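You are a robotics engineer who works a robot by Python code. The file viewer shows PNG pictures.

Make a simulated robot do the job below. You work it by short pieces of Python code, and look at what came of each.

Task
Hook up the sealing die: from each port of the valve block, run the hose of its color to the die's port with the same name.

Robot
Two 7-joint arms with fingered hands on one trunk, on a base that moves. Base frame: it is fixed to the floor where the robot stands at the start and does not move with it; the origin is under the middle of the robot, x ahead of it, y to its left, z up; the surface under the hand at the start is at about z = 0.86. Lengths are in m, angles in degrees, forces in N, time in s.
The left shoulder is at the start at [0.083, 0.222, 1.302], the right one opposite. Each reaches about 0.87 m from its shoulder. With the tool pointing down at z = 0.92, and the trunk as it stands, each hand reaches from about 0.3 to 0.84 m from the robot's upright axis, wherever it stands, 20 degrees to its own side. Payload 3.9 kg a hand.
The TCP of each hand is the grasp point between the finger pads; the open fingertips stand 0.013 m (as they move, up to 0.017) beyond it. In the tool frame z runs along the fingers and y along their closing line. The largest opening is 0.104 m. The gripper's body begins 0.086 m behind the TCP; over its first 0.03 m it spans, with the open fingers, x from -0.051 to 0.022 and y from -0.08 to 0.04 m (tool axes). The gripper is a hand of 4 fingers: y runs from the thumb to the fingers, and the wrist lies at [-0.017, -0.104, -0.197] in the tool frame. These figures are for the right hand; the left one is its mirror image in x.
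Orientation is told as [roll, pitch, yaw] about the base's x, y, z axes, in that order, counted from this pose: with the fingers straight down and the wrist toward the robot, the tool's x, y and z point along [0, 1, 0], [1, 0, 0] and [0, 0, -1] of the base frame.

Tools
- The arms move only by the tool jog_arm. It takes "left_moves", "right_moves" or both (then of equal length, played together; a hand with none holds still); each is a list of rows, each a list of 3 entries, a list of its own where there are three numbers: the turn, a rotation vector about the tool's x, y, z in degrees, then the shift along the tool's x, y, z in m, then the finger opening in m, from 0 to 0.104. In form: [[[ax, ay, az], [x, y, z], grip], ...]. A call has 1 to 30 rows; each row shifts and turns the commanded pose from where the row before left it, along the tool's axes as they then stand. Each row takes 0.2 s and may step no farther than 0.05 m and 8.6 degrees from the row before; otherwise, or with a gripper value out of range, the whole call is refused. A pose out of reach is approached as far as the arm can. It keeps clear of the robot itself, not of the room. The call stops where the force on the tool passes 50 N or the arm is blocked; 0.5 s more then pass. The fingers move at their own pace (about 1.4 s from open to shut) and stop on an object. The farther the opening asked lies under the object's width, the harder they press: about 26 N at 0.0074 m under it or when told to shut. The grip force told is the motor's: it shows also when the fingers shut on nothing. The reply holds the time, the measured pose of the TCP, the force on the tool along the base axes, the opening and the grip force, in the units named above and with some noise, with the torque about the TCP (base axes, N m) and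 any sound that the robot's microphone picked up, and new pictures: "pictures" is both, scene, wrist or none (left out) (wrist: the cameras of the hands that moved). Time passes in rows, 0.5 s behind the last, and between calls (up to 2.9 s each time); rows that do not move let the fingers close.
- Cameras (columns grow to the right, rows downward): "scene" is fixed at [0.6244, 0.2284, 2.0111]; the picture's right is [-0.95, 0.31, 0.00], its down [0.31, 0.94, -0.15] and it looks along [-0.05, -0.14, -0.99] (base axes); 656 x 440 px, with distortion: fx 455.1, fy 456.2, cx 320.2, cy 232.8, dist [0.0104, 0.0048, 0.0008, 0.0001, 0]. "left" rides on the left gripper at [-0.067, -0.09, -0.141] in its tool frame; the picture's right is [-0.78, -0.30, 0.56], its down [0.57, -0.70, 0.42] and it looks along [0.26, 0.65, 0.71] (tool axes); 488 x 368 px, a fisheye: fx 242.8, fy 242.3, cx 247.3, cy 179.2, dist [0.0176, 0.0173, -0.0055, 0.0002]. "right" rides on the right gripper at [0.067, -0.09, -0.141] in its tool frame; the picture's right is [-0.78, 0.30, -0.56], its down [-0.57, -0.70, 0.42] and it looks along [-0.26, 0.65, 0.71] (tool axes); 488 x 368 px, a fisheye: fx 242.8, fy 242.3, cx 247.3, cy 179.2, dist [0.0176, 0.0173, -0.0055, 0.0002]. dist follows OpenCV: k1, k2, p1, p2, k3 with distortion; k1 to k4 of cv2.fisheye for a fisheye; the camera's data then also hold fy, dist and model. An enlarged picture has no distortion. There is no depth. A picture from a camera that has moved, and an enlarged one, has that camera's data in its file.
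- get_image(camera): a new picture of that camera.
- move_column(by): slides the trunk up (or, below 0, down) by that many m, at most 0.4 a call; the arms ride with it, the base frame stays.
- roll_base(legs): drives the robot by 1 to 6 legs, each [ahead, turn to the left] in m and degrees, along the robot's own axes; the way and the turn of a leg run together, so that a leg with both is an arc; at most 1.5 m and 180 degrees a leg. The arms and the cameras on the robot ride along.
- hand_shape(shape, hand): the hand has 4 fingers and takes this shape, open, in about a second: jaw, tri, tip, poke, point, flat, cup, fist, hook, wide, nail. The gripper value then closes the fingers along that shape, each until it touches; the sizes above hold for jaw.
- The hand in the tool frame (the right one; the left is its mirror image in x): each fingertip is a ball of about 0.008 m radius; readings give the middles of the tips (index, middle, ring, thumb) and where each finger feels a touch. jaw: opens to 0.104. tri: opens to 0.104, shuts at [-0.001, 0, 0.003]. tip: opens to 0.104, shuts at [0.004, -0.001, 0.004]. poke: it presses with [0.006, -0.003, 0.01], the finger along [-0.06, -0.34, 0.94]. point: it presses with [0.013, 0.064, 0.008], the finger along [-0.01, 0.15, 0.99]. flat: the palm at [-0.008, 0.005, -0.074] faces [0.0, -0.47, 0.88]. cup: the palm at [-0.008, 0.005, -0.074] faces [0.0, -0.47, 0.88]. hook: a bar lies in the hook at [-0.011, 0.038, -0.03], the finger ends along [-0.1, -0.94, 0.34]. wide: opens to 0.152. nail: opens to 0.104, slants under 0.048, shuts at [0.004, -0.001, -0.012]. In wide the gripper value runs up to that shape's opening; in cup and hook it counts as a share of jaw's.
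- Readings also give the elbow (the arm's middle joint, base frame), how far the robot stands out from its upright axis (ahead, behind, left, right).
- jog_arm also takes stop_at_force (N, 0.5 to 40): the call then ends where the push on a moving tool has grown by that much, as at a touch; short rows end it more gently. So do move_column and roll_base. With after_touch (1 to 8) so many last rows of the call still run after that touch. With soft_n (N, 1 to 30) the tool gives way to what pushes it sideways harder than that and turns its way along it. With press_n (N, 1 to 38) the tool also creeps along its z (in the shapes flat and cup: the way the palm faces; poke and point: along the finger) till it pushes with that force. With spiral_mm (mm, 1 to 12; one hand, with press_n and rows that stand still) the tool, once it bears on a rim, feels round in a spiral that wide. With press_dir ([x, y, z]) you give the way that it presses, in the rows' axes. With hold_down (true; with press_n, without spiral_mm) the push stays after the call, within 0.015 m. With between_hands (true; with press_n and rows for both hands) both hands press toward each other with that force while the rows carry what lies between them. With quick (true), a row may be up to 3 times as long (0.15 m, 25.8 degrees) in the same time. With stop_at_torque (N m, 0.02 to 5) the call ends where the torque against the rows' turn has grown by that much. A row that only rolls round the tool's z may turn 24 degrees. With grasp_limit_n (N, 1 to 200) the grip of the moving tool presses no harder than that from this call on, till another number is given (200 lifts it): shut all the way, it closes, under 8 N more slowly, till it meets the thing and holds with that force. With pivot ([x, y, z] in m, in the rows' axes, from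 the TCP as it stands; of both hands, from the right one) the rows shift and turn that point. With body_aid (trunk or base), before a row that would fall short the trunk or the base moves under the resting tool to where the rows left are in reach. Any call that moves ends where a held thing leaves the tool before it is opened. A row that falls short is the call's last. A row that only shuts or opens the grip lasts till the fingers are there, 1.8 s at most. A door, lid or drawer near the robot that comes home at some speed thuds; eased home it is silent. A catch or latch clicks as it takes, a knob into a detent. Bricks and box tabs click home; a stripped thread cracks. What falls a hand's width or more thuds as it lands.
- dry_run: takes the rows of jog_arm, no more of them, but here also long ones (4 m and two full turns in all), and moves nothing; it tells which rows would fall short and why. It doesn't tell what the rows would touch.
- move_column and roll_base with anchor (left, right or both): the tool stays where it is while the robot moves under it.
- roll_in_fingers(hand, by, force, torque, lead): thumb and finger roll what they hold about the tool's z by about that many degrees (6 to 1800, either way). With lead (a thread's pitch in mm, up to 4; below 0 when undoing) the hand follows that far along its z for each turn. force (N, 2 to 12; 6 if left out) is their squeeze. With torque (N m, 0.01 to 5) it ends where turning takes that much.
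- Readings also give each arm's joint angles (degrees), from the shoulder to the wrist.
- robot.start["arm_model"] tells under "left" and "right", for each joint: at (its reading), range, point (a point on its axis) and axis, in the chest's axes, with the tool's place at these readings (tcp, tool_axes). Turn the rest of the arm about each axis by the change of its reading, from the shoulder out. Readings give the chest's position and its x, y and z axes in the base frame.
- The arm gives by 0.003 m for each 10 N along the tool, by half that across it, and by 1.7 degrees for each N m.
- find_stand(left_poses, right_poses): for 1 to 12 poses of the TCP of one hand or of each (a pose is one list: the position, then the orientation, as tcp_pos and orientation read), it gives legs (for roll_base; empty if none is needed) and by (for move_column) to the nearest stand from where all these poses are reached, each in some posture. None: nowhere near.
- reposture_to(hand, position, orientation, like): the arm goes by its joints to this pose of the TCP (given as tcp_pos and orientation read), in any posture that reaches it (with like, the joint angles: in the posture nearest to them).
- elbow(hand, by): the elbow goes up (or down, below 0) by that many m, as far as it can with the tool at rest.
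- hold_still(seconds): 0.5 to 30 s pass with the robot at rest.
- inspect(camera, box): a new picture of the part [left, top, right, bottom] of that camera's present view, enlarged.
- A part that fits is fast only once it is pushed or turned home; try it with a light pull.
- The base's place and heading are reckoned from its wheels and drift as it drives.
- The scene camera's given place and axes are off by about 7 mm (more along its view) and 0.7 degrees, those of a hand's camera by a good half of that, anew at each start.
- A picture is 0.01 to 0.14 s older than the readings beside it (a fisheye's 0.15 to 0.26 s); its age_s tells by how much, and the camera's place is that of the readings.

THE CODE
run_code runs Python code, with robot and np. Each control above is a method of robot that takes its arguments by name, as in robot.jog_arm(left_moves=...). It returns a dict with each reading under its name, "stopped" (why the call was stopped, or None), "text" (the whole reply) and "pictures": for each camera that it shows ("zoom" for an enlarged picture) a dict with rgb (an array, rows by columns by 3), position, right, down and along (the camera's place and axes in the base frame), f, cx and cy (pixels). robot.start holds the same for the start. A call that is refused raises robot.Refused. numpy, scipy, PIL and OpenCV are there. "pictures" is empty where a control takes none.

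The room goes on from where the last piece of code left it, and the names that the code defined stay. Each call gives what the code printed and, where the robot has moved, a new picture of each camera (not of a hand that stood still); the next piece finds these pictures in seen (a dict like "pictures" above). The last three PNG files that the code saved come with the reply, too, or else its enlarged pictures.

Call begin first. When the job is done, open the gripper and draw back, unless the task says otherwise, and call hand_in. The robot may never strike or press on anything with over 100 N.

Request:
begin()

```text
The code runs in /workdir/runs/start0.
time_s: 0.0
left_tcp_pos: [0.5431, 0.2689, 1.2404]
left_orientation: [0.0, 0.0, 0.0]
left_ft_force: [-0.2, 0.2, 0.3]
left_moment: [-0.02, -0.02, 0.01]
left_width: 0.1036
left_grip_force: 0.0
left_shape: jaw
left_fingertips: [[-0.0117, 0.0586, 0.0026], [0.011, 0.061, 0.0034], [0.0347, 0.0602, 0.0004], [0.0003, -0.0599, 0.0015]]
left_joint angles: [38.5, 79.8, -15.6, 127.3, 69.7, -86.5, 50.5]
left_elbow: [0.1941, 0.4909, 1.29]
right_tcp_pos: [0.5295, -0.2138, 1.2123]
right_orientation: [0.0, 0.0, 0.1]
right_ft_force: [0.5, -0.2, 0.1]
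right_moment: [0.0, -0.01, 0.01]
right_width: 0.1033
right_grip_force: 0.1
right_shape: jaw
right_fingertips: [[0.012, 0.059, 0.0033], [-0.0103, 0.0601, 0.0034], [-0.0352, 0.0593, 0.0], [-0.0002, -0.06, 0.0007]]
right_joint angles: [48.5, 78.4, -22.9, 113.5, -108.6, 84.7, -138.3]
right_elbow: [0.2143, -0.4815, 1.299]
trunk travel left (down, up): [-0.75, 0.19]
robot x, y, heading: [0.0006, 0.0, 0.2]
stands out: [0.621, 0.235, 0.564, 0.555]
chest position: [-0.0002, 0.0002, 1.2979]
chest axes: [[1.0, 0.0, -0.0002], [0.0, 1.0, 0.0], [0.0002, 0.0, 1.0]]
at 0 s; pictures: scene, right, left
```

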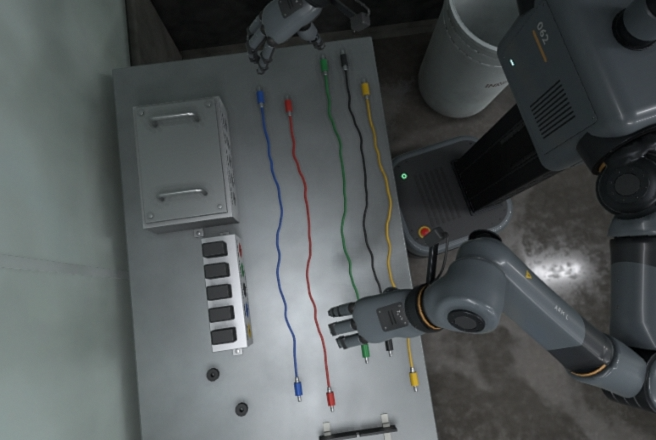

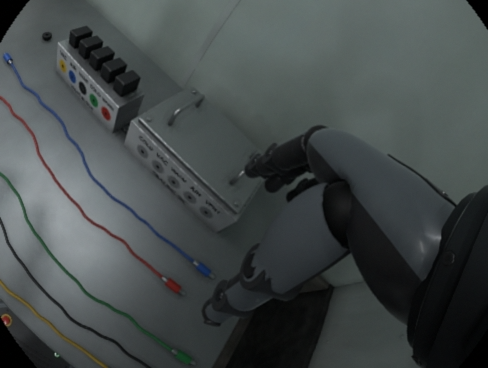

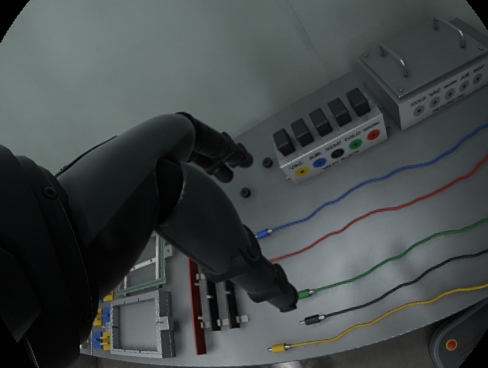

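```python
from PIL import Image
import cv2, pprint
print(robot.start.keys())
for k,v in robot.start['pictures'].items():
    print(k,{a:(b if a!='rgb' else b.shape) for a,b in v.items()})
def save(p,name,s=1):
    im=Image.fromarray(p['rgb'] if isinstance(p,dict) else p)
    if s!=1: im=im.resize((int(im.width*s),int(im.height*s)),Image.LANCZOS)
    im.save(name)
r1=robot.inspect(camera='left',box=[270,90,400,190]); save(r1['pictures']['zoom'],'a.png')
r2=robot.inspect(camera='right',box=[120,125,240,235]); save(r2['pictures']['zoom'],'b.png')
r3=robot.inspect(camera='left',box=[385,40,488,140]); save(r3['pictures']['zoom'],'c.png')
print({a:(b if a!='rgb' else b.shape) for a,b in r1['pictures']['zoom'].items()})
pprint.pprint(robot.start['arm_model'])
```

```text
dict_keys(['stopped', 'text', 'time_s', 'left_tcp_pos', 'left_orientation', 'left_ft_force', 'left_moment', 'left_width', 'left_grip_force', 'left_shape', 'left_fingertips', 'left_joint angles', 'left_elbow', 'right_tcp_pos', 'right_orientation', 'right_ft_force', 'right_moment', 'right_width', 'right_grip_force', 'right_shape', 'right_fingertips', 'right_joint angles', 'right_elbow', 'trunk travel left (down, up)', 'robot x, y, heading', 'stands out', 'chest position', 'chest axes', 'pictures', 'arm_model'])
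scene {'position': array([0.6244, 0.2284, 2.0111]), 'right': array([-0.9503,  0.3114,  0.    ]), 'down': array([ 0.3079,  0.9398, -0.1485]), 'along': array([-0.0462, -0.1411, -0.9889]), 'f': 455.1, 'cx': 320.2, 'cy': 232.8, 'fy': 456.2, 'dist': array([0.0104, 0.0048, 0.0008, 0.0001, 0.    ]), 'model': 'radial', 'age_s': 0.095, 'rgb': (440, 656, 3)}
right {'position': array([ 0.4395, -0.1465,  1.3528]), 'right': array([ 0.2959, -0.7761,  0.5568]), 'down': array([-0.7016, -0.5721, -0.4248]), 'along': array([ 0.6483, -0.265 , -0.7138]), 'f': 242.8, 'cx': 247.3, 'cy': 179.2, 'fy': 242.3, 'dist': array([ 0.0176,  0.0173, -0.0055,  0.0002]), 'model': 'fisheye', 'age_s': 0.189, 'rgb': (368, 488, 3)}
left {'position': array([0.453 , 0.202 , 1.3799]), 'right': array([-0.2975, -0.7753, -0.5572]), 'down': array([-0.7008,  0.5736, -0.4241]), 'along': array([ 0.6484,  0.2643, -0.7139]), 'f': 242.8, 'cx': 247.3, 'cy': 179.2, 'fy': 242.3, 'dist': array([ 0.0176,  0.0173, -0.0055,  0.0002]), 'model': 'fisheye', 'age_s': 0.182, 'rgb': (368, 488, 3)}
{'position': array([0.453 , 0.202 , 1.3799]), 'right': array([-0.2975, -0.7753, -0.5572]), 'down': array([-0.7008,  0.5736, -0.4241]), 'along': array([ 0.6484,  0.2643, -0.7139]), 'f': 737.0, 'cx': -69.3, 'cy': 388.1, 'age_s': 0.182, 'rgb': (488, 488, 3)}
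{'left': {'at': [38.47, 79.76, -15.6, 127.34, 69.73, -86.53, 50.47],
          'axis': [[0.0001, -0.9553, -0.2955],
                   [0.7829, -0.1838, 0.5944],
                   [-0.2866, -0.9545, 0.0822],
                   [0.3213, -0.1766, -0.9304],
                   [-0.5438, 0.7699, -0.334],
                   [-0.6159, -0.6364, -0.4643],
                   [-0.6019, 0.0, 0.7985]],
          'point': [[0.0698, 0.1535, 0.0001],
                    [0.0826, 0.2217, 0.0043],
                    [0.1074, 0.3045, -0.0028],
                    [0.1923, 0.4906, -0.0088],
                    [0.2747, 0.4249, 0.0321],
                    [0.4387, 0.2856, 0.1381],
                    [0.4718, 0.2856, 0.0942]],
          'range': [[-66.0, 170.0],
                    [-23.0, 147.0],
                    [-147.0, 147.0],
                    [2.0, 144.0],
                    [-164.0, 164.0],
                    [-115.0, 115.0],
                    [-172.0, 172.0]],
          'slides': [False, False, False, False, False, False, False],
          'tcp': [0.5431, 0.2688, -0.0584],
          'tool_axes': [[0.0001, 1.0, 0.0],
                        [1.0, -0.0001, 0.0001],
                        [0.0001, 0.0, -1.0]]},
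 'right': {'at': [48.52, 78.36, -22.88, 113.53, -108.56, 84.74, -138.34],
           'axis': [[-0.0001, -0.9553, 0.2955],
                    [-0.6623, -0.2214, -0.7158],
                    [0.3613, -0.9313, -0.0462],
                    [-0.3472, -0.1804, 0.9203],
                    [0.6492, 0.6619, 0.3747],
                    [-0.531, 0.7471, -0.3998],
                    [0.6018, 0.0003, -0.7987]],
           'point': [[0.0698, -0.1536, 0.0001],
                     [0.0852, -0.221, 0.0067],
                     [0.1165, -0.3018, 0.0027],
                     [0.2154, -0.4809, 0.0049],
                     [0.3064, -0.4304, 0.0491],
                     [0.4242, -0.231, 0.1114],
                     [0.4573, -0.231, 0.0674]],
           'range': [[-66.0, 170.0],
                     [-23.0, 147.0],
                     [-147.0, 147.0],
                     [2.0, 144.0],
                     [-164.0, 164.0],
                     [-115.0, 115.0],
                     [-172.0, 172.0]],
           'slides': [False, False, False, False, False, False, False],
           'tcp': [0.5286, -0.2141, -0.0852],
           'tool_axes': [[-0.0001, 1.0, 0.0003],
                         [1.0, 0.0001, 0.0],
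                         [0.0, 0.0003, -1.0]]}}
at 0 s; pictures: a.png, b.png, c.png
```

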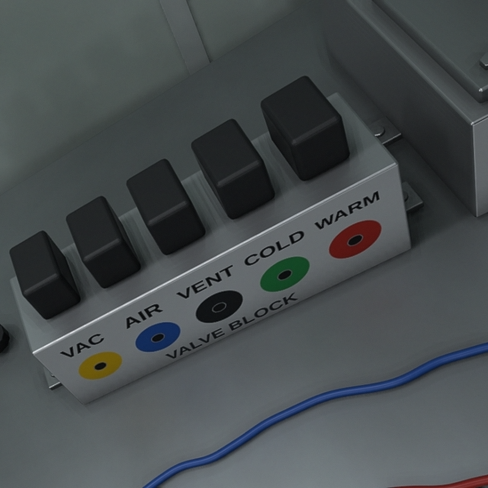

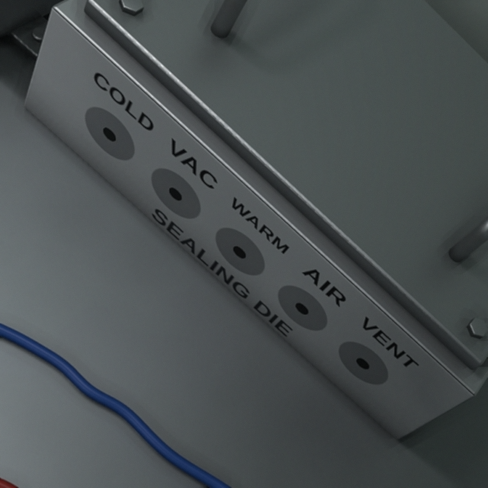

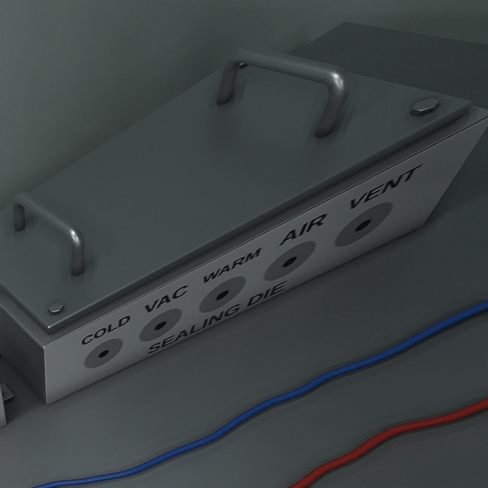

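```python
Z0={'blk_l':r1['pictures']['zoom'],'die_r':r2['pictures']['zoom'],'die_l':r3['pictures']['zoom']}
a=robot.inspect(camera='scene',box=[270,310,440,440])['pictures']['zoom']; save(a,'a.png')
b=robot.inspect(camera='scene',box=[240,30,390,140])['pictures']['zoom']; save(b,'b.png')
c=robot.inspect(camera='scene',box=[100,80,330,380])['pictures']['zoom']; save(c,'c.png')
Z0.update(sa=a,sb=b,sc=c)
for z in (a,b,c): print({k:(v if k!='rgb' else v.shape) for k,v in z.items()})
```

```text
{'position': array([0.6244, 0.2284, 2.0111]), 'right': array([-0.9503,  0.3114,  0.    ]), 'down': array([ 0.3079,  0.9398, -0.1485]), 'along': array([-0.0462, -0.1411, -0.9889]), 'f': 1563.9, 'cx': 208.5, 'cy': -264.2, 'age_s': 0.095, 'rgb': (444, 656, 3)}
{'position': array([0.6244, 0.2284, 2.0111]), 'right': array([-0.9503,  0.3114,  0.    ]), 'down': array([ 0.3079,  0.9398, -0.1485]), 'along': array([-0.0462, -0.1411, -0.9889]), 'f': 1844.3, 'cx': 349.0, 'cy': 818.9, 'age_s': 0.095, 'rgb': (444, 656, 3)}
{'position': array([0.6244, 0.2284, 2.0111]), 'right': array([-0.9503,  0.3114,  0.    ]), 'down': array([ 0.3079,  0.9398, -0.1485]), 'along': array([-0.0462, -0.1411, -0.9889]), 'f': 675.5, 'cx': 483.6, 'cy': 226.1, 'age_s': 0.095, 'rgb': (444, 656, 3)}
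at 0 s; pictures: a.png, b.png, c.png
```

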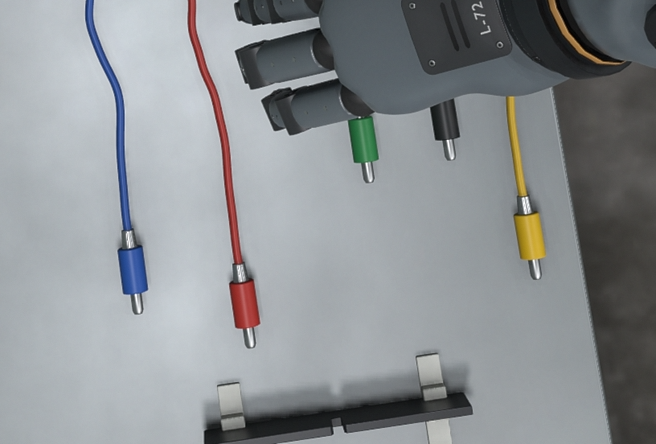

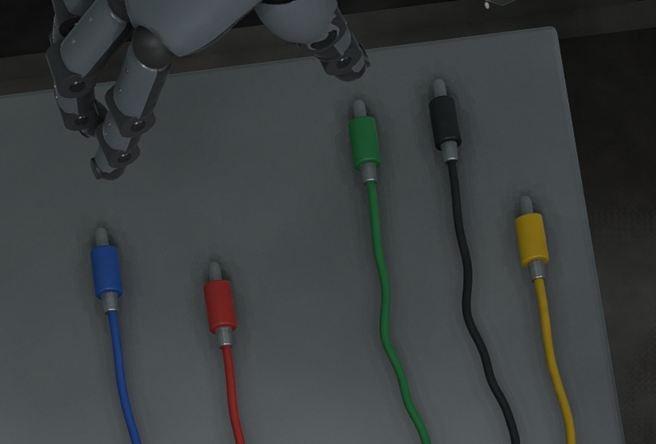

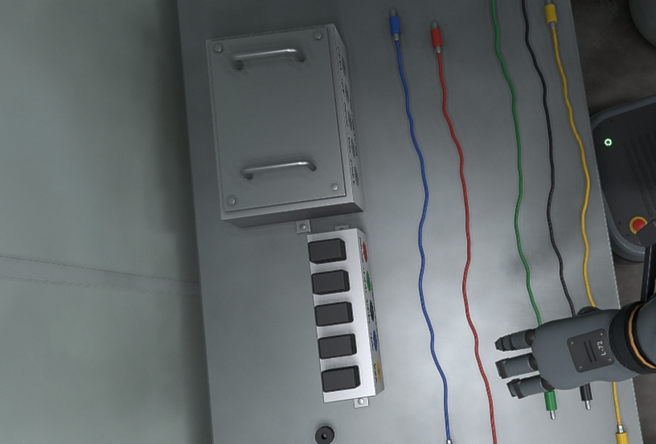

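```python
from scipy.spatial.transform import Rotation as Rot
from scipy.optimize import least_squares
np.set_printoptions(precision=4,suppress=True,linewidth=160)
def camR(p):
    M=np.array([p['right'],p['down'],p['along']],float).T
    U,_,Vt=np.linalg.svd(M); return U@Vt
def ray(p,u,v):
    fx=p['f'];fy=p.get('fy',fx)
    x=(u-p['cx'])/fx;y=(v-p['cy'])/fy
    if p.get('model')=='fisheye':
        td=np.hypot(x,y);k=p['dist'];t=td
        for i in range(20): t=td/(1+k[0]*t**2+k[1]*t**4+k[2]*t**6+k[3]*t**8)
        d=np.array([x/max(td,1e-9)*np.sin(t),y/max(td,1e-9)*np.sin(t),np.cos(t)])
    elif p.get('model')=='radial':
        K=np.array([[fx,0,p['cx']],[0,fy,p['cy']],[0,0,1.]])
        q=cv2.undistortPoints(np.array([[[u,v]]],float),K,np.array(p['dist']))[0,0]
        d=np.array([q[0],q[1],1.])
    else: d=np.array([x,y,1.])
    d=camR(p)@d
    return np.array(p['position'],float),d/np.linalg.norm(d)
def proj(p,X):
    X=np.atleast_2d(X)
    c=(X-p['position'])@camR(p)
    fx=p['f'];fy=p.get('fy',fx)
    if p.get('model')=='fisheye':
        r=np.hypot(c[:,0],c[:,1]);t=np.arctan2(r,c[:,2]);k=p['dist']
        td=t*(1+k[0]*t**2+k[1]*t**4+k[2]*t**6+k[3]*t**8)
        x=c[:,0]/np.maximum(r,1e-12)*td;y=c[:,1]/np.maximum(r,1e-12)*td
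    else:
        x=c[:,0]/c[:,2];y=c[:,1]/c[:,2]
        if p.get('model')=='radial':
            k=p['dist'];r2=x*x+y*y;g=1+k[0]*r2+k[1]*r2**2
            x,y=x*g+2*k[2]*x*y+k[3]*(r2+2*x*x),y*g+k[2]*(r2+2*y*y)+2*k[3]*x*y
    return np.stack([x*fx+p['cx'],y*fy+p['cy']],1).squeeze()
def onz(p,u,v,z):
    o,d=ray(p,u,v);return o+d*(z-o[2])/d[2]
def tri(obs):
    A=np.zeros((3,3));b=np.zeros(3);rs=[ray(*o) for o in obs]
    for o,d in rs:
        M=np.eye(3)-np.outer(d,d);A+=M;b+=M@o
    X=np.linalg.solve(A,b)
    return X,np.array([np.linalg.norm(np.cross(X-o,d)) for o,d in rs])
for n,pl,pr in zip(['COLD','VAC','WARM','AIR','VENT'],[(103,354),(161,326),(222,295),(290,261),(363,225)],[(109,133),(175,193),(240,252),(302,308),(363,363)]):
    print(n,tri([(Z0['die_l'],*pl),(Z0['die_r'],*pr)]))
S=robot.start['pictures']
for n,pl,pr in zip(['VAC','AIR','VENT','COLD','WARM'],[(100,365),(157,337),(218,307),(285,275),(355,241)],[(62,65),(72,76),(83,88),(94,100),(106,113)]):
    print(n,tri([(Z0['blk_l'],*pl),(S['right'],*pr)]))
print('plugs left')
for n,a,b,c,t in [('blue',(128,230),(130,248),(135,293),(138,314)),('red',(238,264),(241,282),(247,327),(251,348)),('green',(360,100),(361,118),(366,162),(369,183)),('black',(440,80),(443,96),(447,140),(450,160)),('yellow',(524,196),(527,214),(532,259),(536,279))]:
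    print(n,[onz(Z0['sa'],*q,0.868) for q in (a,b,c,t)])
print('plugs right')
for n,a,b,c,t in [('blue',(111,311),(109,292),(104,246),(101,227)),('red',(225,346),(223,328),(217,281),(214,261)),('green',(371,181),(368,163),(362,117),(359,98)),('black',(451,160),(448,141),(442,96),(438,78)),('yellow',(538,278),(535,260),(529,213),(526,195))]:
    print(n,[onz(Z0['sb'],*q,0.868) for q in (a,b,c,t)])
print('table',[onz(S['scene'],*q,0.86) for q in [(113,70),(372,38),(438,438),(141,438)]])
print(tri([(Z0['sa'],132,270),(S['left'],263,234)]),tri([(Z0['sb'],106,269),(S['right'],203,270)]))
```

```text
COLD (array([ 0.7325, -0.0678,  0.9088]), array([0.0035, 0.0035]))
VAC (array([ 0.7234, -0.1146,  0.909 ]), array([0.0031, 0.0031]))
WARM (array([ 0.7161, -0.1619,  0.9076]), array([0.0034, 0.0034]))
AIR (array([ 0.7071, -0.2082,  0.9087]), array([0.0034, 0.0034]))
VENT (array([ 0.6993, -0.2553,  0.9074]), array([0.0032, 0.0032]))
VAC (array([0.785 , 0.2403, 0.9153]), array([0.0045, 0.0045]))
AIR (array([0.7791, 0.1949, 0.9122]), array([0.0041, 0.0041]))
VENT (array([0.7733, 0.1486, 0.9085]), array([0.0038, 0.0038]))
COLD (array([0.7633, 0.1019, 0.9102]), array([0.0032, 0.0032]))
WARM (array([0.7548, 0.056 , 0.9099]), array([0.0029, 0.0029]))
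plugs left
blue [array([0.7348, 0.3827, 0.868 ]), array([0.7371, 0.3948, 0.868 ]), array([0.7431, 0.4249, 0.868 ]), array([0.7454, 0.439 , 0.868 ])]
red [array([0.6682, 0.4288, 0.868 ]), array([0.6701, 0.441 , 0.868 ]), array([0.6756, 0.471 , 0.868 ]), array([0.6773, 0.4852, 0.868 ])]
green [array([0.55  , 0.3489, 0.868 ]), array([0.5534, 0.361 , 0.868 ]), array([0.56  , 0.3909, 0.868 ]), array([0.5627, 0.4053, 0.868 ])]
black [array([0.4911, 0.3535, 0.868 ]), array([0.4928, 0.3647, 0.868 ]), array([0.5003, 0.3945, 0.868 ]), array([0.5028, 0.4082, 0.868 ])]
yellow [array([0.4613, 0.4479, 0.868 ]), array([0.4635, 0.4601, 0.868 ]), array([0.4706, 0.49  , 0.868 ]), array([0.4725, 0.5036, 0.868 ])]
plugs right
blue [array([ 0.6143, -0.3022,  0.868 ]), array([ 0.6117, -0.3152,  0.868 ]), array([ 0.6054, -0.3468,  0.868 ]), array([ 0.6034, -0.3601,  0.868 ])]
red [array([ 0.5507, -0.2561,  0.868 ]), array([ 0.5482, -0.2683,  0.868 ]), array([ 0.5422, -0.3004,  0.868 ]), array([ 0.5399, -0.3143,  0.868 ])]
green [array([ 0.4244, -0.3354,  0.868 ]), array([ 0.4223, -0.3481,  0.868 ]), array([ 0.4159, -0.3804,  0.868 ]), array([ 0.4135, -0.3939,  0.868 ])]
black [array([ 0.3694, -0.333 ,  0.868 ]), array([ 0.367 , -0.3464,  0.868 ]), array([ 0.3605, -0.378 ,  0.868 ]), array([ 0.359 , -0.3911,  0.868 ])]
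yellow [array([ 0.3416, -0.2369,  0.868 ]), array([ 0.3394, -0.2493,  0.868 ]), array([ 0.3324, -0.2816,  0.868 ]), array([ 0.3302, -0.2942,  0.868 ])]
table [array([ 0.9631, -0.5302,  0.86  ]), array([ 0.2693, -0.4015,  0.86  ]), array([0.4572, 0.6211, 0.86  ]), array([1.1304, 0.3999, 0.86  ])]
(array([0.7404, 0.4122, 0.8598]), array([0.0017, 0.0017])) (array([ 0.605 , -0.3317,  0.8454]), array([0.0101, 0.0101]))
at 0 s; pictures: none, as the robot has not moved
```

```python
R0=np.array([[0,1,0],[1,0,0],[0,0,-1]],float).T
def Rof(o): return Rot.from_euler('xyz',o,degrees=True).as_matrix()@R0
def oof(R): return Rot.from_matrix(R@R0.T).as_euler('xyz',degrees=True)
last=robot.start
def hold(hand,g,n=1,**k):
    global last
    last=robot.jog_arm(**{hand+'_moves':[[[0,0,0],[0,0,0],g]]*n},**k);return last
r=robot.hand_shape(shape='tri',hand='right');print(r['text'])
r=robot.hand_shape(shape='tip',hand='left');print(r['left_fingertips'])
for g in (0.04,0.018):
    r=robot.jog_arm(left_moves=[[[0,0,0],[0,0,0],g]]*2,right_moves=[[[0,0,0],[0,0,0],g]]*2)
    print(g,'L tip',r['left_fingertips'],r['left_width'],'\n R tri',r['right_fingertips'],r['right_width'])
last=r
```

```text
time_s: 0.9
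left_tcp_pos: [0.543, 0.2689, 1.2404]
left_orientation: [0.0, 0.0, 0.0]
left_ft_force: [0.3, 0.1, -0.3]
left_moment: [0.0, -0.01, -0.03]
left_width: 0.1036
left_grip_force: 0.1
left_shape: jaw
left_fingertips: [[-0.0117, 0.0586, 0.0026], [0.011, 0.061, 0.0034], [0.0347, 0.0602, 0.0004], [0.0003, -0.0599, 0.0015]]
left_joint angles: [38.5, 79.8, -15.6, 127.3, 69.7, -86.5, 50.5]
left_elbow: [0.1941, 0.4909, 1.29]
right_tcp_pos: [0.5294, -0.2138, 1.2123]
right_orientation: [0.0, 0.0, 0.1]
right_ft_force: [-0.5, 0.8, 0.3]
right_moment: [0.0, -0.02, 0.0]
right_width: 0.1039
right_grip_force: 0.0
right_shape: tri
right_fingertips: [[0.012, 0.059, 0.0033], [-0.0103, 0.0601, 0.0034], [-0.0303, -0.0074, -0.0507], [-0.0002, -0.06, 0.0007]]
right_joint angles: [48.5, 78.4, -22.9, 113.5, -108.6, 84.7, -138.3]
right_elbow: [0.2143, -0.4815, 1.299]
trunk travel left (down, up): [-0.75, 0.19]
robot x, y, heading: [0.0006, 0.0, 0.2]
stands out: [0.621, 0.235, 0.564, 0.555]
chest position: [-0.0002, 0.0002, 1.2979]
chest axes: [[1.0, 0.0, -0.0001], [0.0, 1.0, 0.0], [0.0001, 0.0, 1.0]]
[[-0.0124, 0.0577, 0.0035], [0.0107, -0.003, -0.0414], [0.0299, -0.0077, -0.0489], [0.0003, -0.0599, 0.0015]]
0.04 L tip [[-0.0089, 0.0272, 0.0045], [0.0107, -0.003, -0.0459], [0.0304, -0.0068, -0.0543], [0.0002, -0.0289, 0.0026]] 0.0395 
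 R tri [[0.0084, 0.0284, 0.0045], [-0.0112, 0.0283, 0.0044], [-0.0298, -0.0069, -0.0546], [-0.0003, -0.029, 0.0023]] 0.0399
0.018 L tip [[-0.0077, 0.0149, 0.0047], [0.0107, -0.0052, -0.0456], [0.0304, -0.0068, -0.0543], [-0.0007, -0.017, 0.0032]] 0.0157 
 R tri [[0.0073, 0.0159, 0.0033], [-0.0107, 0.017, 0.0037], [-0.0298, -0.0069, -0.0546], [0.0007, -0.0165, 0.0025]] 0.0174
at 6 s; pictures: scene, right, left
```

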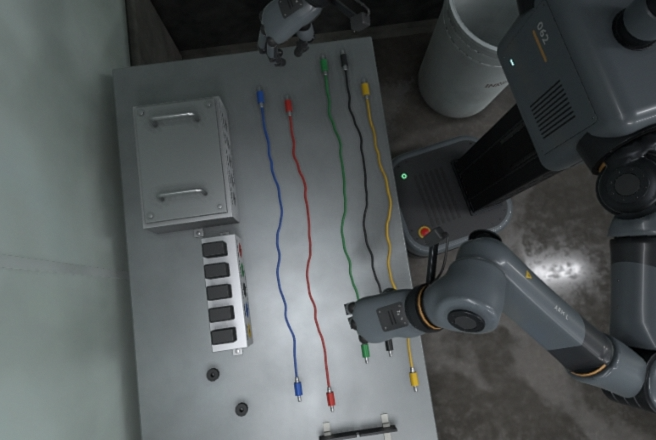

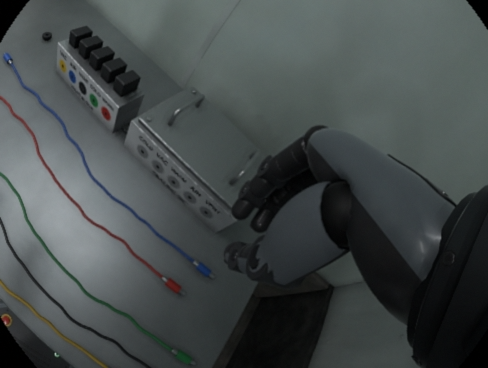

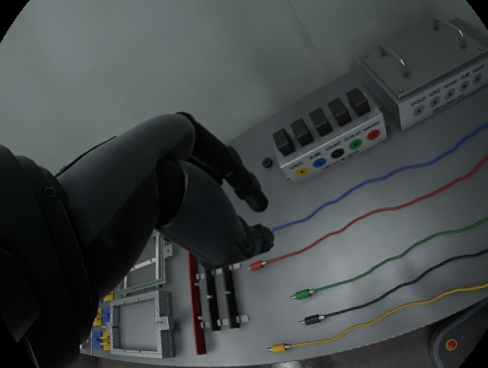

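```python
from scipy.spatial.transform import Slerp
G={'left':0.018,'right':0.018}
def pose(h,r=None):
    r=r or last
    return np.array(r[h+'_tcp_pos'],float),Rof(r[h+'_orientation'])
def mkrows(p0,Ra,p1,Rb,g,step=0.03,astep=6.0,n=None):
    ang=np.degrees(np.linalg.norm(Rot.from_matrix(Ra.T@Rb).as_rotvec()))
    if n is None: n=max(1,int(np.ceil(max(np.linalg.norm(p1-p0)/step,ang/astep)-1e-9)))
    rv=Rot.from_matrix(Ra.T@Rb).as_rotvec()/n
    dR=Rot.from_rotvec(rv).as_matrix();rows=[];R=Ra.copy()
    for i in range(n):
        rows.append([np.degrees(rv).tolist(),(R.T@((p1-p0)/n)).tolist(),float(g)]);R=R@dR
    return rows
def brief(r,hs=('left','right')):
    for h in hs:
        print(h,np.array(r[h+'_tcp_pos']),r[h+'_orientation'],'F',r[h+'_ft_force'],'w',r[h+'_width'],'gf',r[h+'_grip_force'],'q',r[h+'_joint angles'])
    if r['stopped']: print('STOPPED',r['stopped'])
def extra(r):
    std=set(l.split(':')[0] for l in robot.start['text'].split('\n'))
    return [l for l in r['text'].split('\n') if l.split(':')[0] not in std]
def goto(h,p,o=None,g=None,step=0.03,astep=6.0,quiet=False,**k):
    global last
    p0,Ra=pose(h)
    Rb=Ra if o is None else (o if np.shape(o)==(3,3) else Rof(o))
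    if g is not None: G[h]=g
    rows=mkrows(p0,Ra,np.array(p,float),Rb,G[h],step,astep)
    for i in range(0,len(rows),30):
        last=robot.jog_arm(**{h+'_moves':rows[i:i+30]},**k)
        if last['stopped']: break
    if not quiet:
        brief(last,(h,));e=extra(last)
        if e: print(e)
    return last
def dry(h,path):
    p0,Ra=pose(h);rows=[]
    for p,o in path:
        Rb=o if np.shape(o)==(3,3) else Rof(o)
        rows+=mkrows(p0,Ra,np.array(p,float),Rb,G[h],n=1);p0,Ra=np.array(p,float),Rb
    return robot.dry_run(**{h+'_moves':rows})['text']
print(dry('right',[([0.68,-0.05,1.35],[0,-85,0])]))
```

```text
every row is in reach
right fingertips at the last pose, as now bent (base frame): [[0.685, -0.043, 1.366], [0.685, -0.062, 1.366], [0.625, -0.081, 1.347], [0.681, -0.051, 1.332]]
at 6 s; pictures: scene
```

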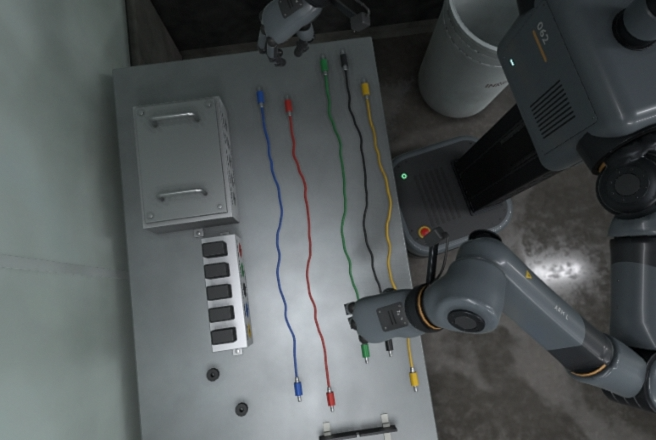

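```python
p=np.array([0.68,-0.05,1.35]);y=np.array([0.6244,0.2284,2.0111])-p;y/=np.linalg.norm(y)
z=np.array([1.,0,0]);z-=y*(z@y);z/=np.linalg.norm(z);Rv=np.array([np.cross(y,z),y,z]).T
print(oof(Rv));goto('right',p,Rv)
def zoom(cam,X,half,asp=1.0,name=None):
    pic=robot.get_image(camera=cam)['pictures'][cam]
    u,v=proj(pic,X);H,W=pic['rgb'].shape[:2]
    l=int(np.clip(u-half*asp,0,W-2*half*asp));t=int(np.clip(v-half,0,H-2*half))
    z=robot.inspect(camera=cam,box=[l,t,int(l+2*half*asp),t+2*half])['pictures']['zoom']
    if name: save(z,name)
    return z
p,R=pose('right')
z=zoom('scene',p+R@np.array([0,0,-0.05]),60,1.48)
im=z['rgb'].copy()
for x in np.arange(-0.06,0.041,0.02):
    for zz in np.arange(-0.12,0.021,0.02):
        u,v=proj(z,p+R@np.array([x,0.02,zz]));cv2.circle(im,(int(u),int(v)),2,(255,0,0) if abs(x)>1e-6 and abs(zz)>1e-6 else (0,255,0),-1)
for t in last['right_fingertips']:
    u,v=proj(z,p+R@np.array(t));cv2.circle(im,(int(u),int(v)),3,(255,255,0),-1)
save(im,'a.png',1.5)
```

```text
[-100.3985  -66.7597  101.2941]
right [ 0.6254 -0.1058  1.3013] [-28.0, -56.5, 28.0] F [0.4, -0.5, 0.1] w 0.0174 gf 0.0 q [155.2, 38.9, -146.4, 125.7, -164.2, 66.1, -39.2]
['right hand out of reach, approached as far as the arm can: row 12 (row 12: joint 3, 5 at its end (1 is at the shoulder); short by 0.015 m and 6.0 degrees)', "right joints allow a turn about the tool's z of: [290.0, 0.0]"]
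at 11 s; pictures: scene, right, a.png
```

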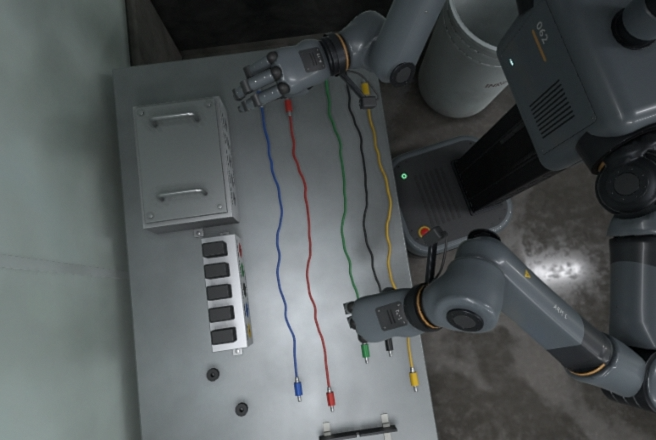

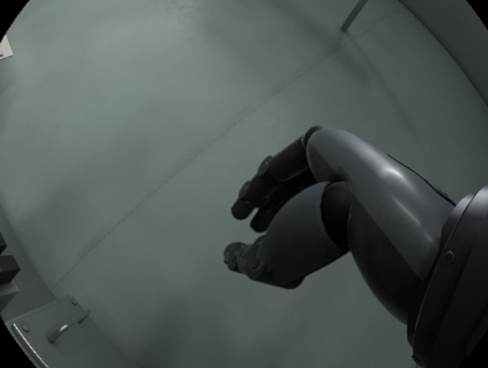

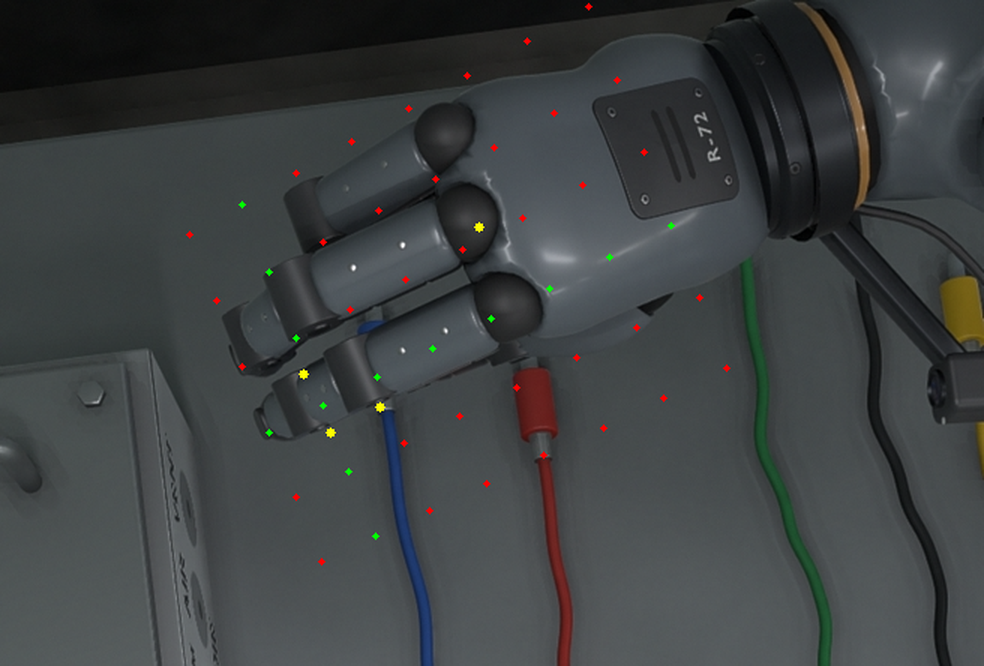

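```python
p=np.array([0.68,-0.08,1.33]);y=np.array([0.6244,0.2284,2.0111])-p;y/=np.linalg.norm(y)
z=np.array([1.,0,0]);z-=y*(z@y);z/=np.linalg.norm(z);Rv=np.array([np.cross(y,z),y,z]).T
try:
    last=robot.reposture_to(hand='right',position=p.tolist(),orientation=oof(Rv).tolist());brief(last)
except robot.Refused as e: print(e)
p,R=pose('right')
z=zoom('scene',p+R@np.array([0,0,-0.05]),60,1.48)
im=z['rgb'].copy()
for x in np.arange(-0.06,0.041,0.02):
    for zz in np.arange(-0.12,0.021,0.02):
        u,v=proj(z,p+R@np.array([x,0.02,zz]));cv2.circle(im,(int(u),int(v)),2,(255,0,0) if abs(x)>1e-6 and abs(zz)>1e-6 else (0,255,0),-1)
for t in last['right_fingertips']:
    u,v=proj(z,p+R@np.array(t));cv2.circle(im,(int(u),int(v)),3,(255,255,0),-1)
save(im,'a.png',1.5)
```

```text
it found no way there; nothing moved
at 11 s; pictures: scene, a.png
```

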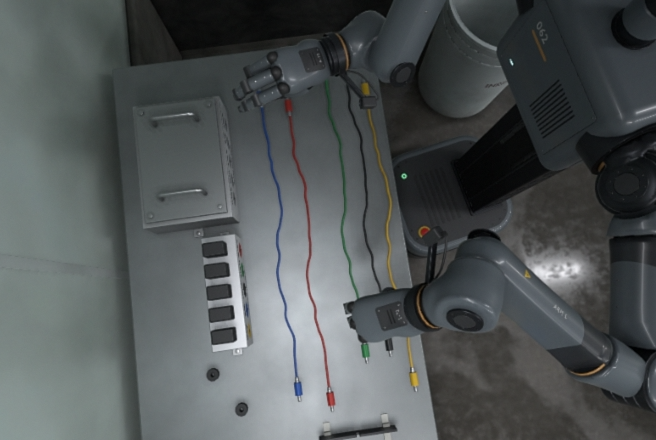

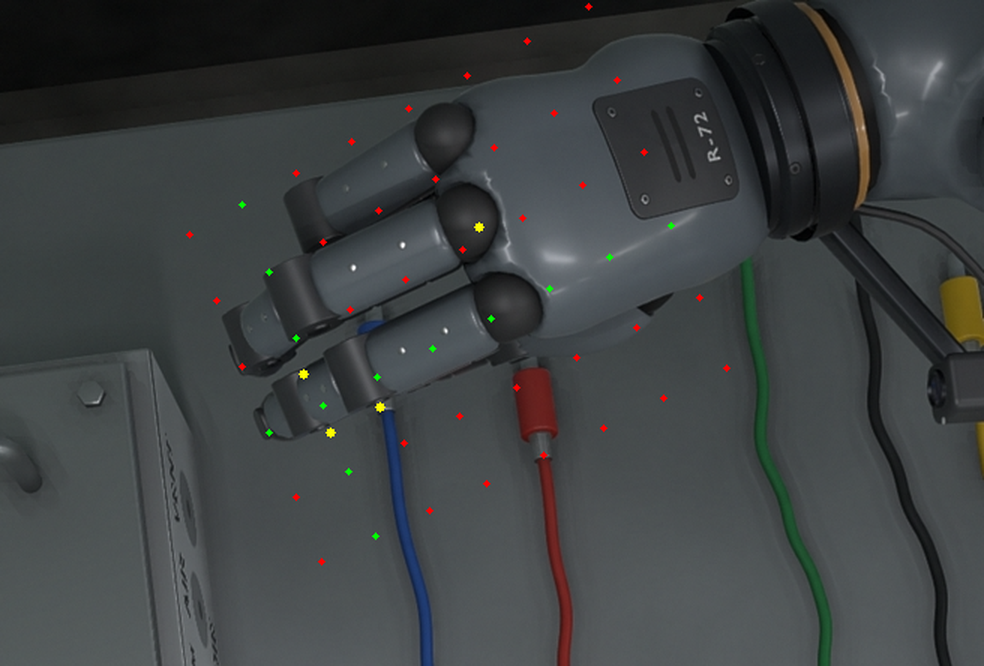

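```python
Q0={h:robot.start[h+'_joint angles'] for h in ('left','right')}
try:
    last=robot.reposture_to(hand='right',position=[0.53,-0.214,1.212],orientation=[0,0,0],like=Q0['right']);brief(last)
except robot.Refused as e:
    print(e);goto('right',[0.53,-0.214,1.212],[0,0,0])
AM=robot.start['arm_model']
def fk(h,q,full=False):
    m=AM[h];R=np.eye(3);t=np.zeros(3);pts=[]
    for a,p,q0,qi in zip(m['axis'],m['point'],m['at'],q):
        a=np.array(a);p=np.array(p);pts.append(R@p+t)
        Ri=Rot.from_rotvec(a/np.linalg.norm(a)*np.radians(qi-q0)).as_matrix()
        t=t+R@(p-Ri@p);R=R@Ri
    out=(R@np.array(m['tcp'])+t,R@np.array(m['tool_axes']).T)
    return out+(np.array(pts),) if full else out
print(fk('right',last['right_joint angles']),last['chest position'])
for h in AM:
    P=np.array(AM[h]['point']);print(np.linalg.norm(P[3]-P[1]),np.linalg.norm(P[5]-P[3]))
```

```text
left [0.5435 0.2689 1.2405] [0.0, 0.0, 0.0] F [0.1, -0.4, 0.6] w 0.0161 gf 0.0 q [39.5, 80.0, -15.8, 127.0, 70.5, -86.9, 50.4]
right [ 0.5299 -0.2148  1.2124] [0.2, -0.3, 0.0] F [-1.3, -0.3, 0.1] w 0.0174 gf 0.1 q [49.9, 79.3, -23.9, 113.2, -107.5, 84.2, -138.3]
(array([ 0.5294, -0.2143, -0.0795]), array([[-0.0008,  1.    ,  0.0039],
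       [ 1.    ,  0.0008,  0.0027],
       [ 0.0027,  0.0039, -1.    ]])) [-0.0003, -0.0007, 1.2931]
0.290711042101947 0.3525869679951316
0.2906944959919262 0.3426218031591101
at 15 s; pictures: scene, right
```

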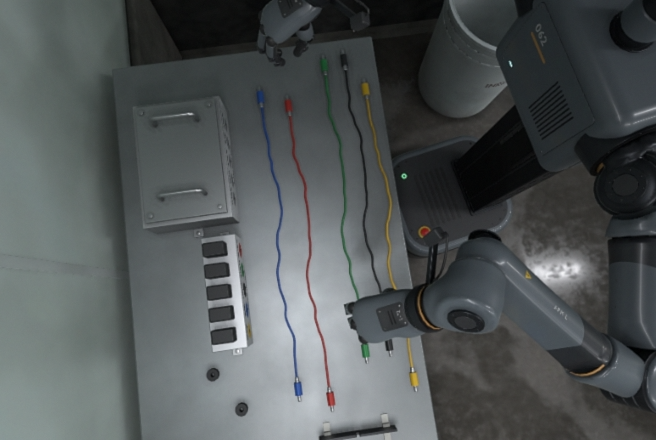

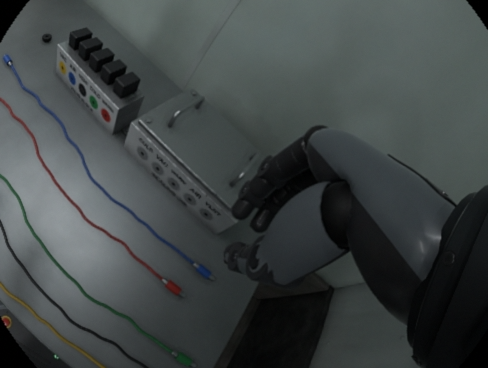

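```python
print(dry('left',[([0.58,0.2,1.06],[0,0,-90])]));print(dry('right',[([0.54,-0.05,1.17],[0,0,90])]))
goto('left',[0.58,0.2,1.06],[0,0,-90]);goto('right',[0.54,-0.05,1.17],[0,0,90])
p,R=pose('right')
z=zoom('left',p+R@np.array([0,0,-0.05]),65,1.0)
im=z['rgb'].copy()
for x in np.arange(-0.06,0.041,0.02):
    for zz in np.arange(-0.12,0.021,0.02):
        u,v=proj(z,p+R@np.array([x,0.03,zz]));cv2.circle(im,(int(u),int(v)),1,(255,0,0) if abs(x)>1e-6 and abs(zz)>1e-6 else (0,255,0),-1)
for t in last['right_fingertips']:
    u,v=proj(z,p+R@np.array(t));cv2.circle(im,(int(u),int(v)),2,(255,255,0),-1)
save(im,'a.png',2)
```

```text
every row is in reach
left fingertips at the last pose, as now bent (base frame): [[0.572, 0.184, 1.053], [0.591, 0.204, 1.104], [0.61, 0.207, 1.112], [0.58, 0.218, 1.055]]
right hand would fall short: row 1 (row 1: joint 7 at its end (1 is at the shoulder); short by 0.103 m and 55.0 degrees; another posture of the arm reaches the last pose; with body_aid the robot looks for a place from which the rows are in reach)
right fingertips at the last pose, as now bent (base frame): [[0.532, -0.032, 1.165], [0.551, -0.032, 1.165], [0.57, -0.056, 1.223], [0.54, -0.066, 1.166]]
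left [0.5804 0.199  1.0585] [0.0, -0.1, -90.2] F [0.1, 0.4, -0.2] w 0.0161 gf 0.2 q [43.5, 53.4, -27.8, 92.8, 97.8, -85.9, -53.7]
["left joints allow a turn about the tool's z of: [130.0, -200.0]"]
right [ 0.5322 -0.1449  1.1952] [-0.1, 0.2, 35.9] F [-0.3, -0.5, -0.6] w 0.0174 gf 0.0 q [59.7, 78.0, -41.9, 107.2, -89.2, 66.1, -172.5]
['right hand out of reach, approached as far as the arm can: row 7 (row 7: joint 7 at its end (1 is at the shoulder); short by 0.005 m and 4.0 degrees)', "right joints allow a turn about the tool's z of: [360.0, 0.0]"]
at 21 s; pictures: scene, right, left, a.png
```

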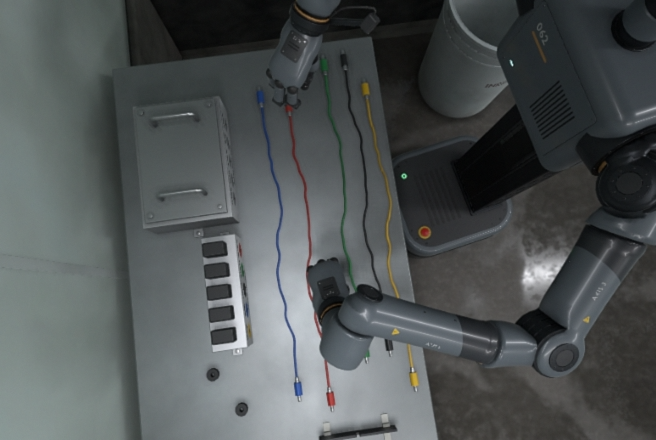

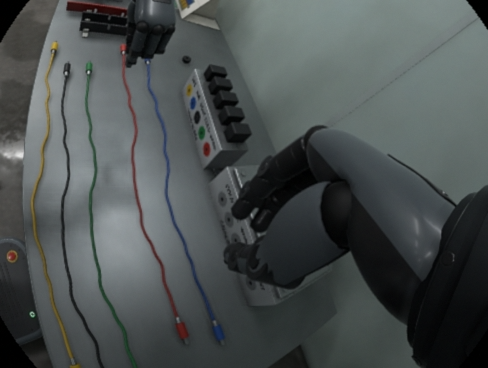

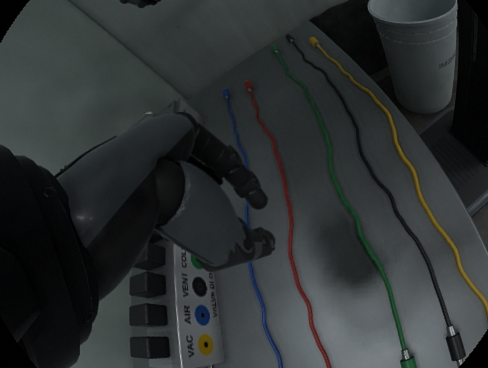

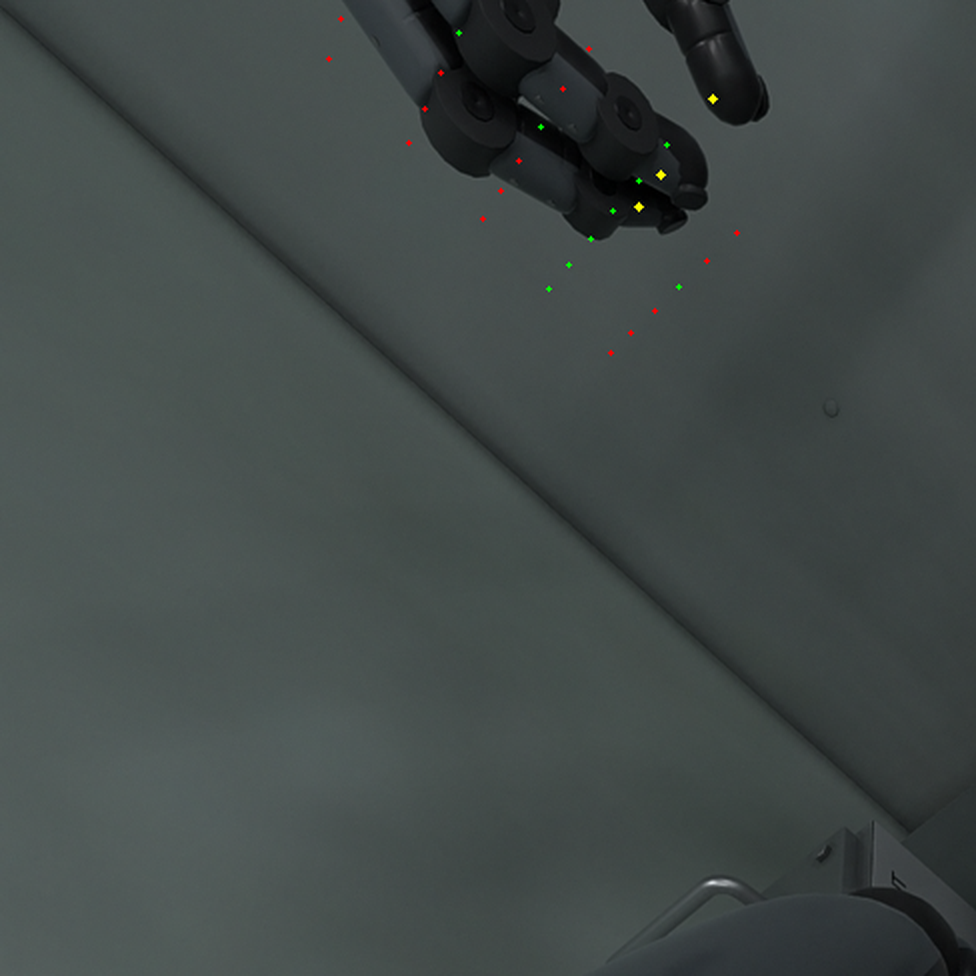

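```python
try:
    last=robot.reposture_to(hand='right',position=[0.53,-0.22,1.2],orientation=[0,0,30],like=[48.5,78.4,-22.9,113.5,80,-85,10]);brief(last)
except robot.Refused as e:
    print(e)
def go(h,p,o=None,**k):
    p0,Ra=pose(h)
    t=dry(h,[(p,Ra if o is None else o)])
    if not t.startswith('every row'):
        raise RuntimeError('dry: '+t)
    return goto(h,p,o,**k)
print(dry('right',[([0.54,-0.08,1.1],[0,0,90])]))
```

```text
left [0.5804 0.1991 1.0586] [0.0, -0.1, -90.1] F [-0.7, 0.2, -0.5] w 0.0161 gf 0.2 q [43.8, 53.8, -28.2, 92.9, 98.3, -85.5, -53.6]
right [ 0.5304 -0.2198  1.201 ] [0.2, -0.1, 30.0] F [0.5, 0.4, 0.0] w 0.0174 gf 0.2 q [35.1, 78.4, -15.2, 127.8, 81.5, -74.4, 23.5]
every row is in reach
right fingertips at the last pose, as now bent (base frame): [[0.532, -0.064, 1.094], [0.551, -0.064, 1.094], [0.57, -0.087, 1.153], [0.54, -0.098, 1.096]]
at 25 s; pictures: scene, right
```

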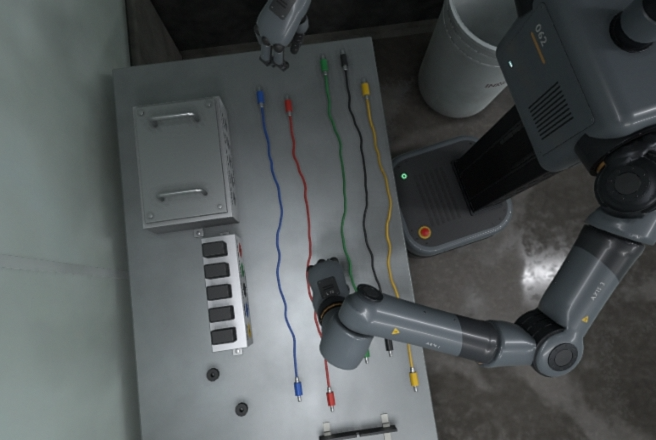

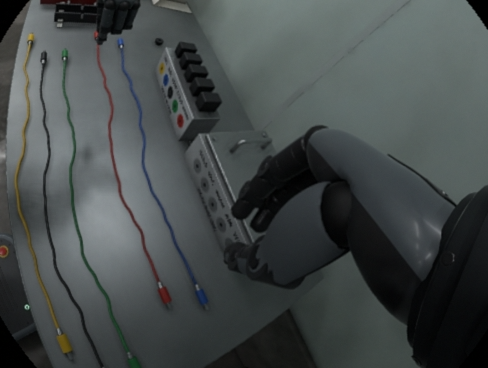

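```python
go('right',[0.54,-0.08,1.08],[0,0,90])
def gridview(cam,h,name,yy=0.03,half=60):
    p,R=pose(h)
    z=zoom(cam,p+R@np.array([0,0,-0.04]),half,1.0)
    im=z['rgb'].copy();im=(255*(im/255.)**0.7).astype(np.uint8)
    for x in np.arange(-0.06,0.061,0.02):
        for zz in np.arange(-0.12,0.021,0.02):
            u,v=proj(z,p+R@np.array([x,yy,zz]));cv2.circle(im,(int(u),int(v)),1,(255,0,0) if abs(x)>1e-6 and abs(zz)>1e-6 else (0,255,0),-1)
    for t in last[h+'_fingertips']:
        u,v=proj(z,p+R@np.array(t));cv2.circle(im,(int(u),int(v)),2,(255,255,0),-1)
    save(im,name,2);return z
z=gridview('left','right','a.png');z=gridview('right','left','b.png')
```

```text
right [ 0.5394 -0.0799  1.08  ] [0.3, 0.2, 89.9] F [-0.5, -0.6, -0.8] w 0.0174 gf 0.0 q [47.7, 49.6, -36.4, 106.5, 92.6, -78.4, -35.3]
["right joints allow a turn about the tool's z of: [180.0, -150.0]"]
at 28 s; pictures: scene, right, a.png, b.png
```

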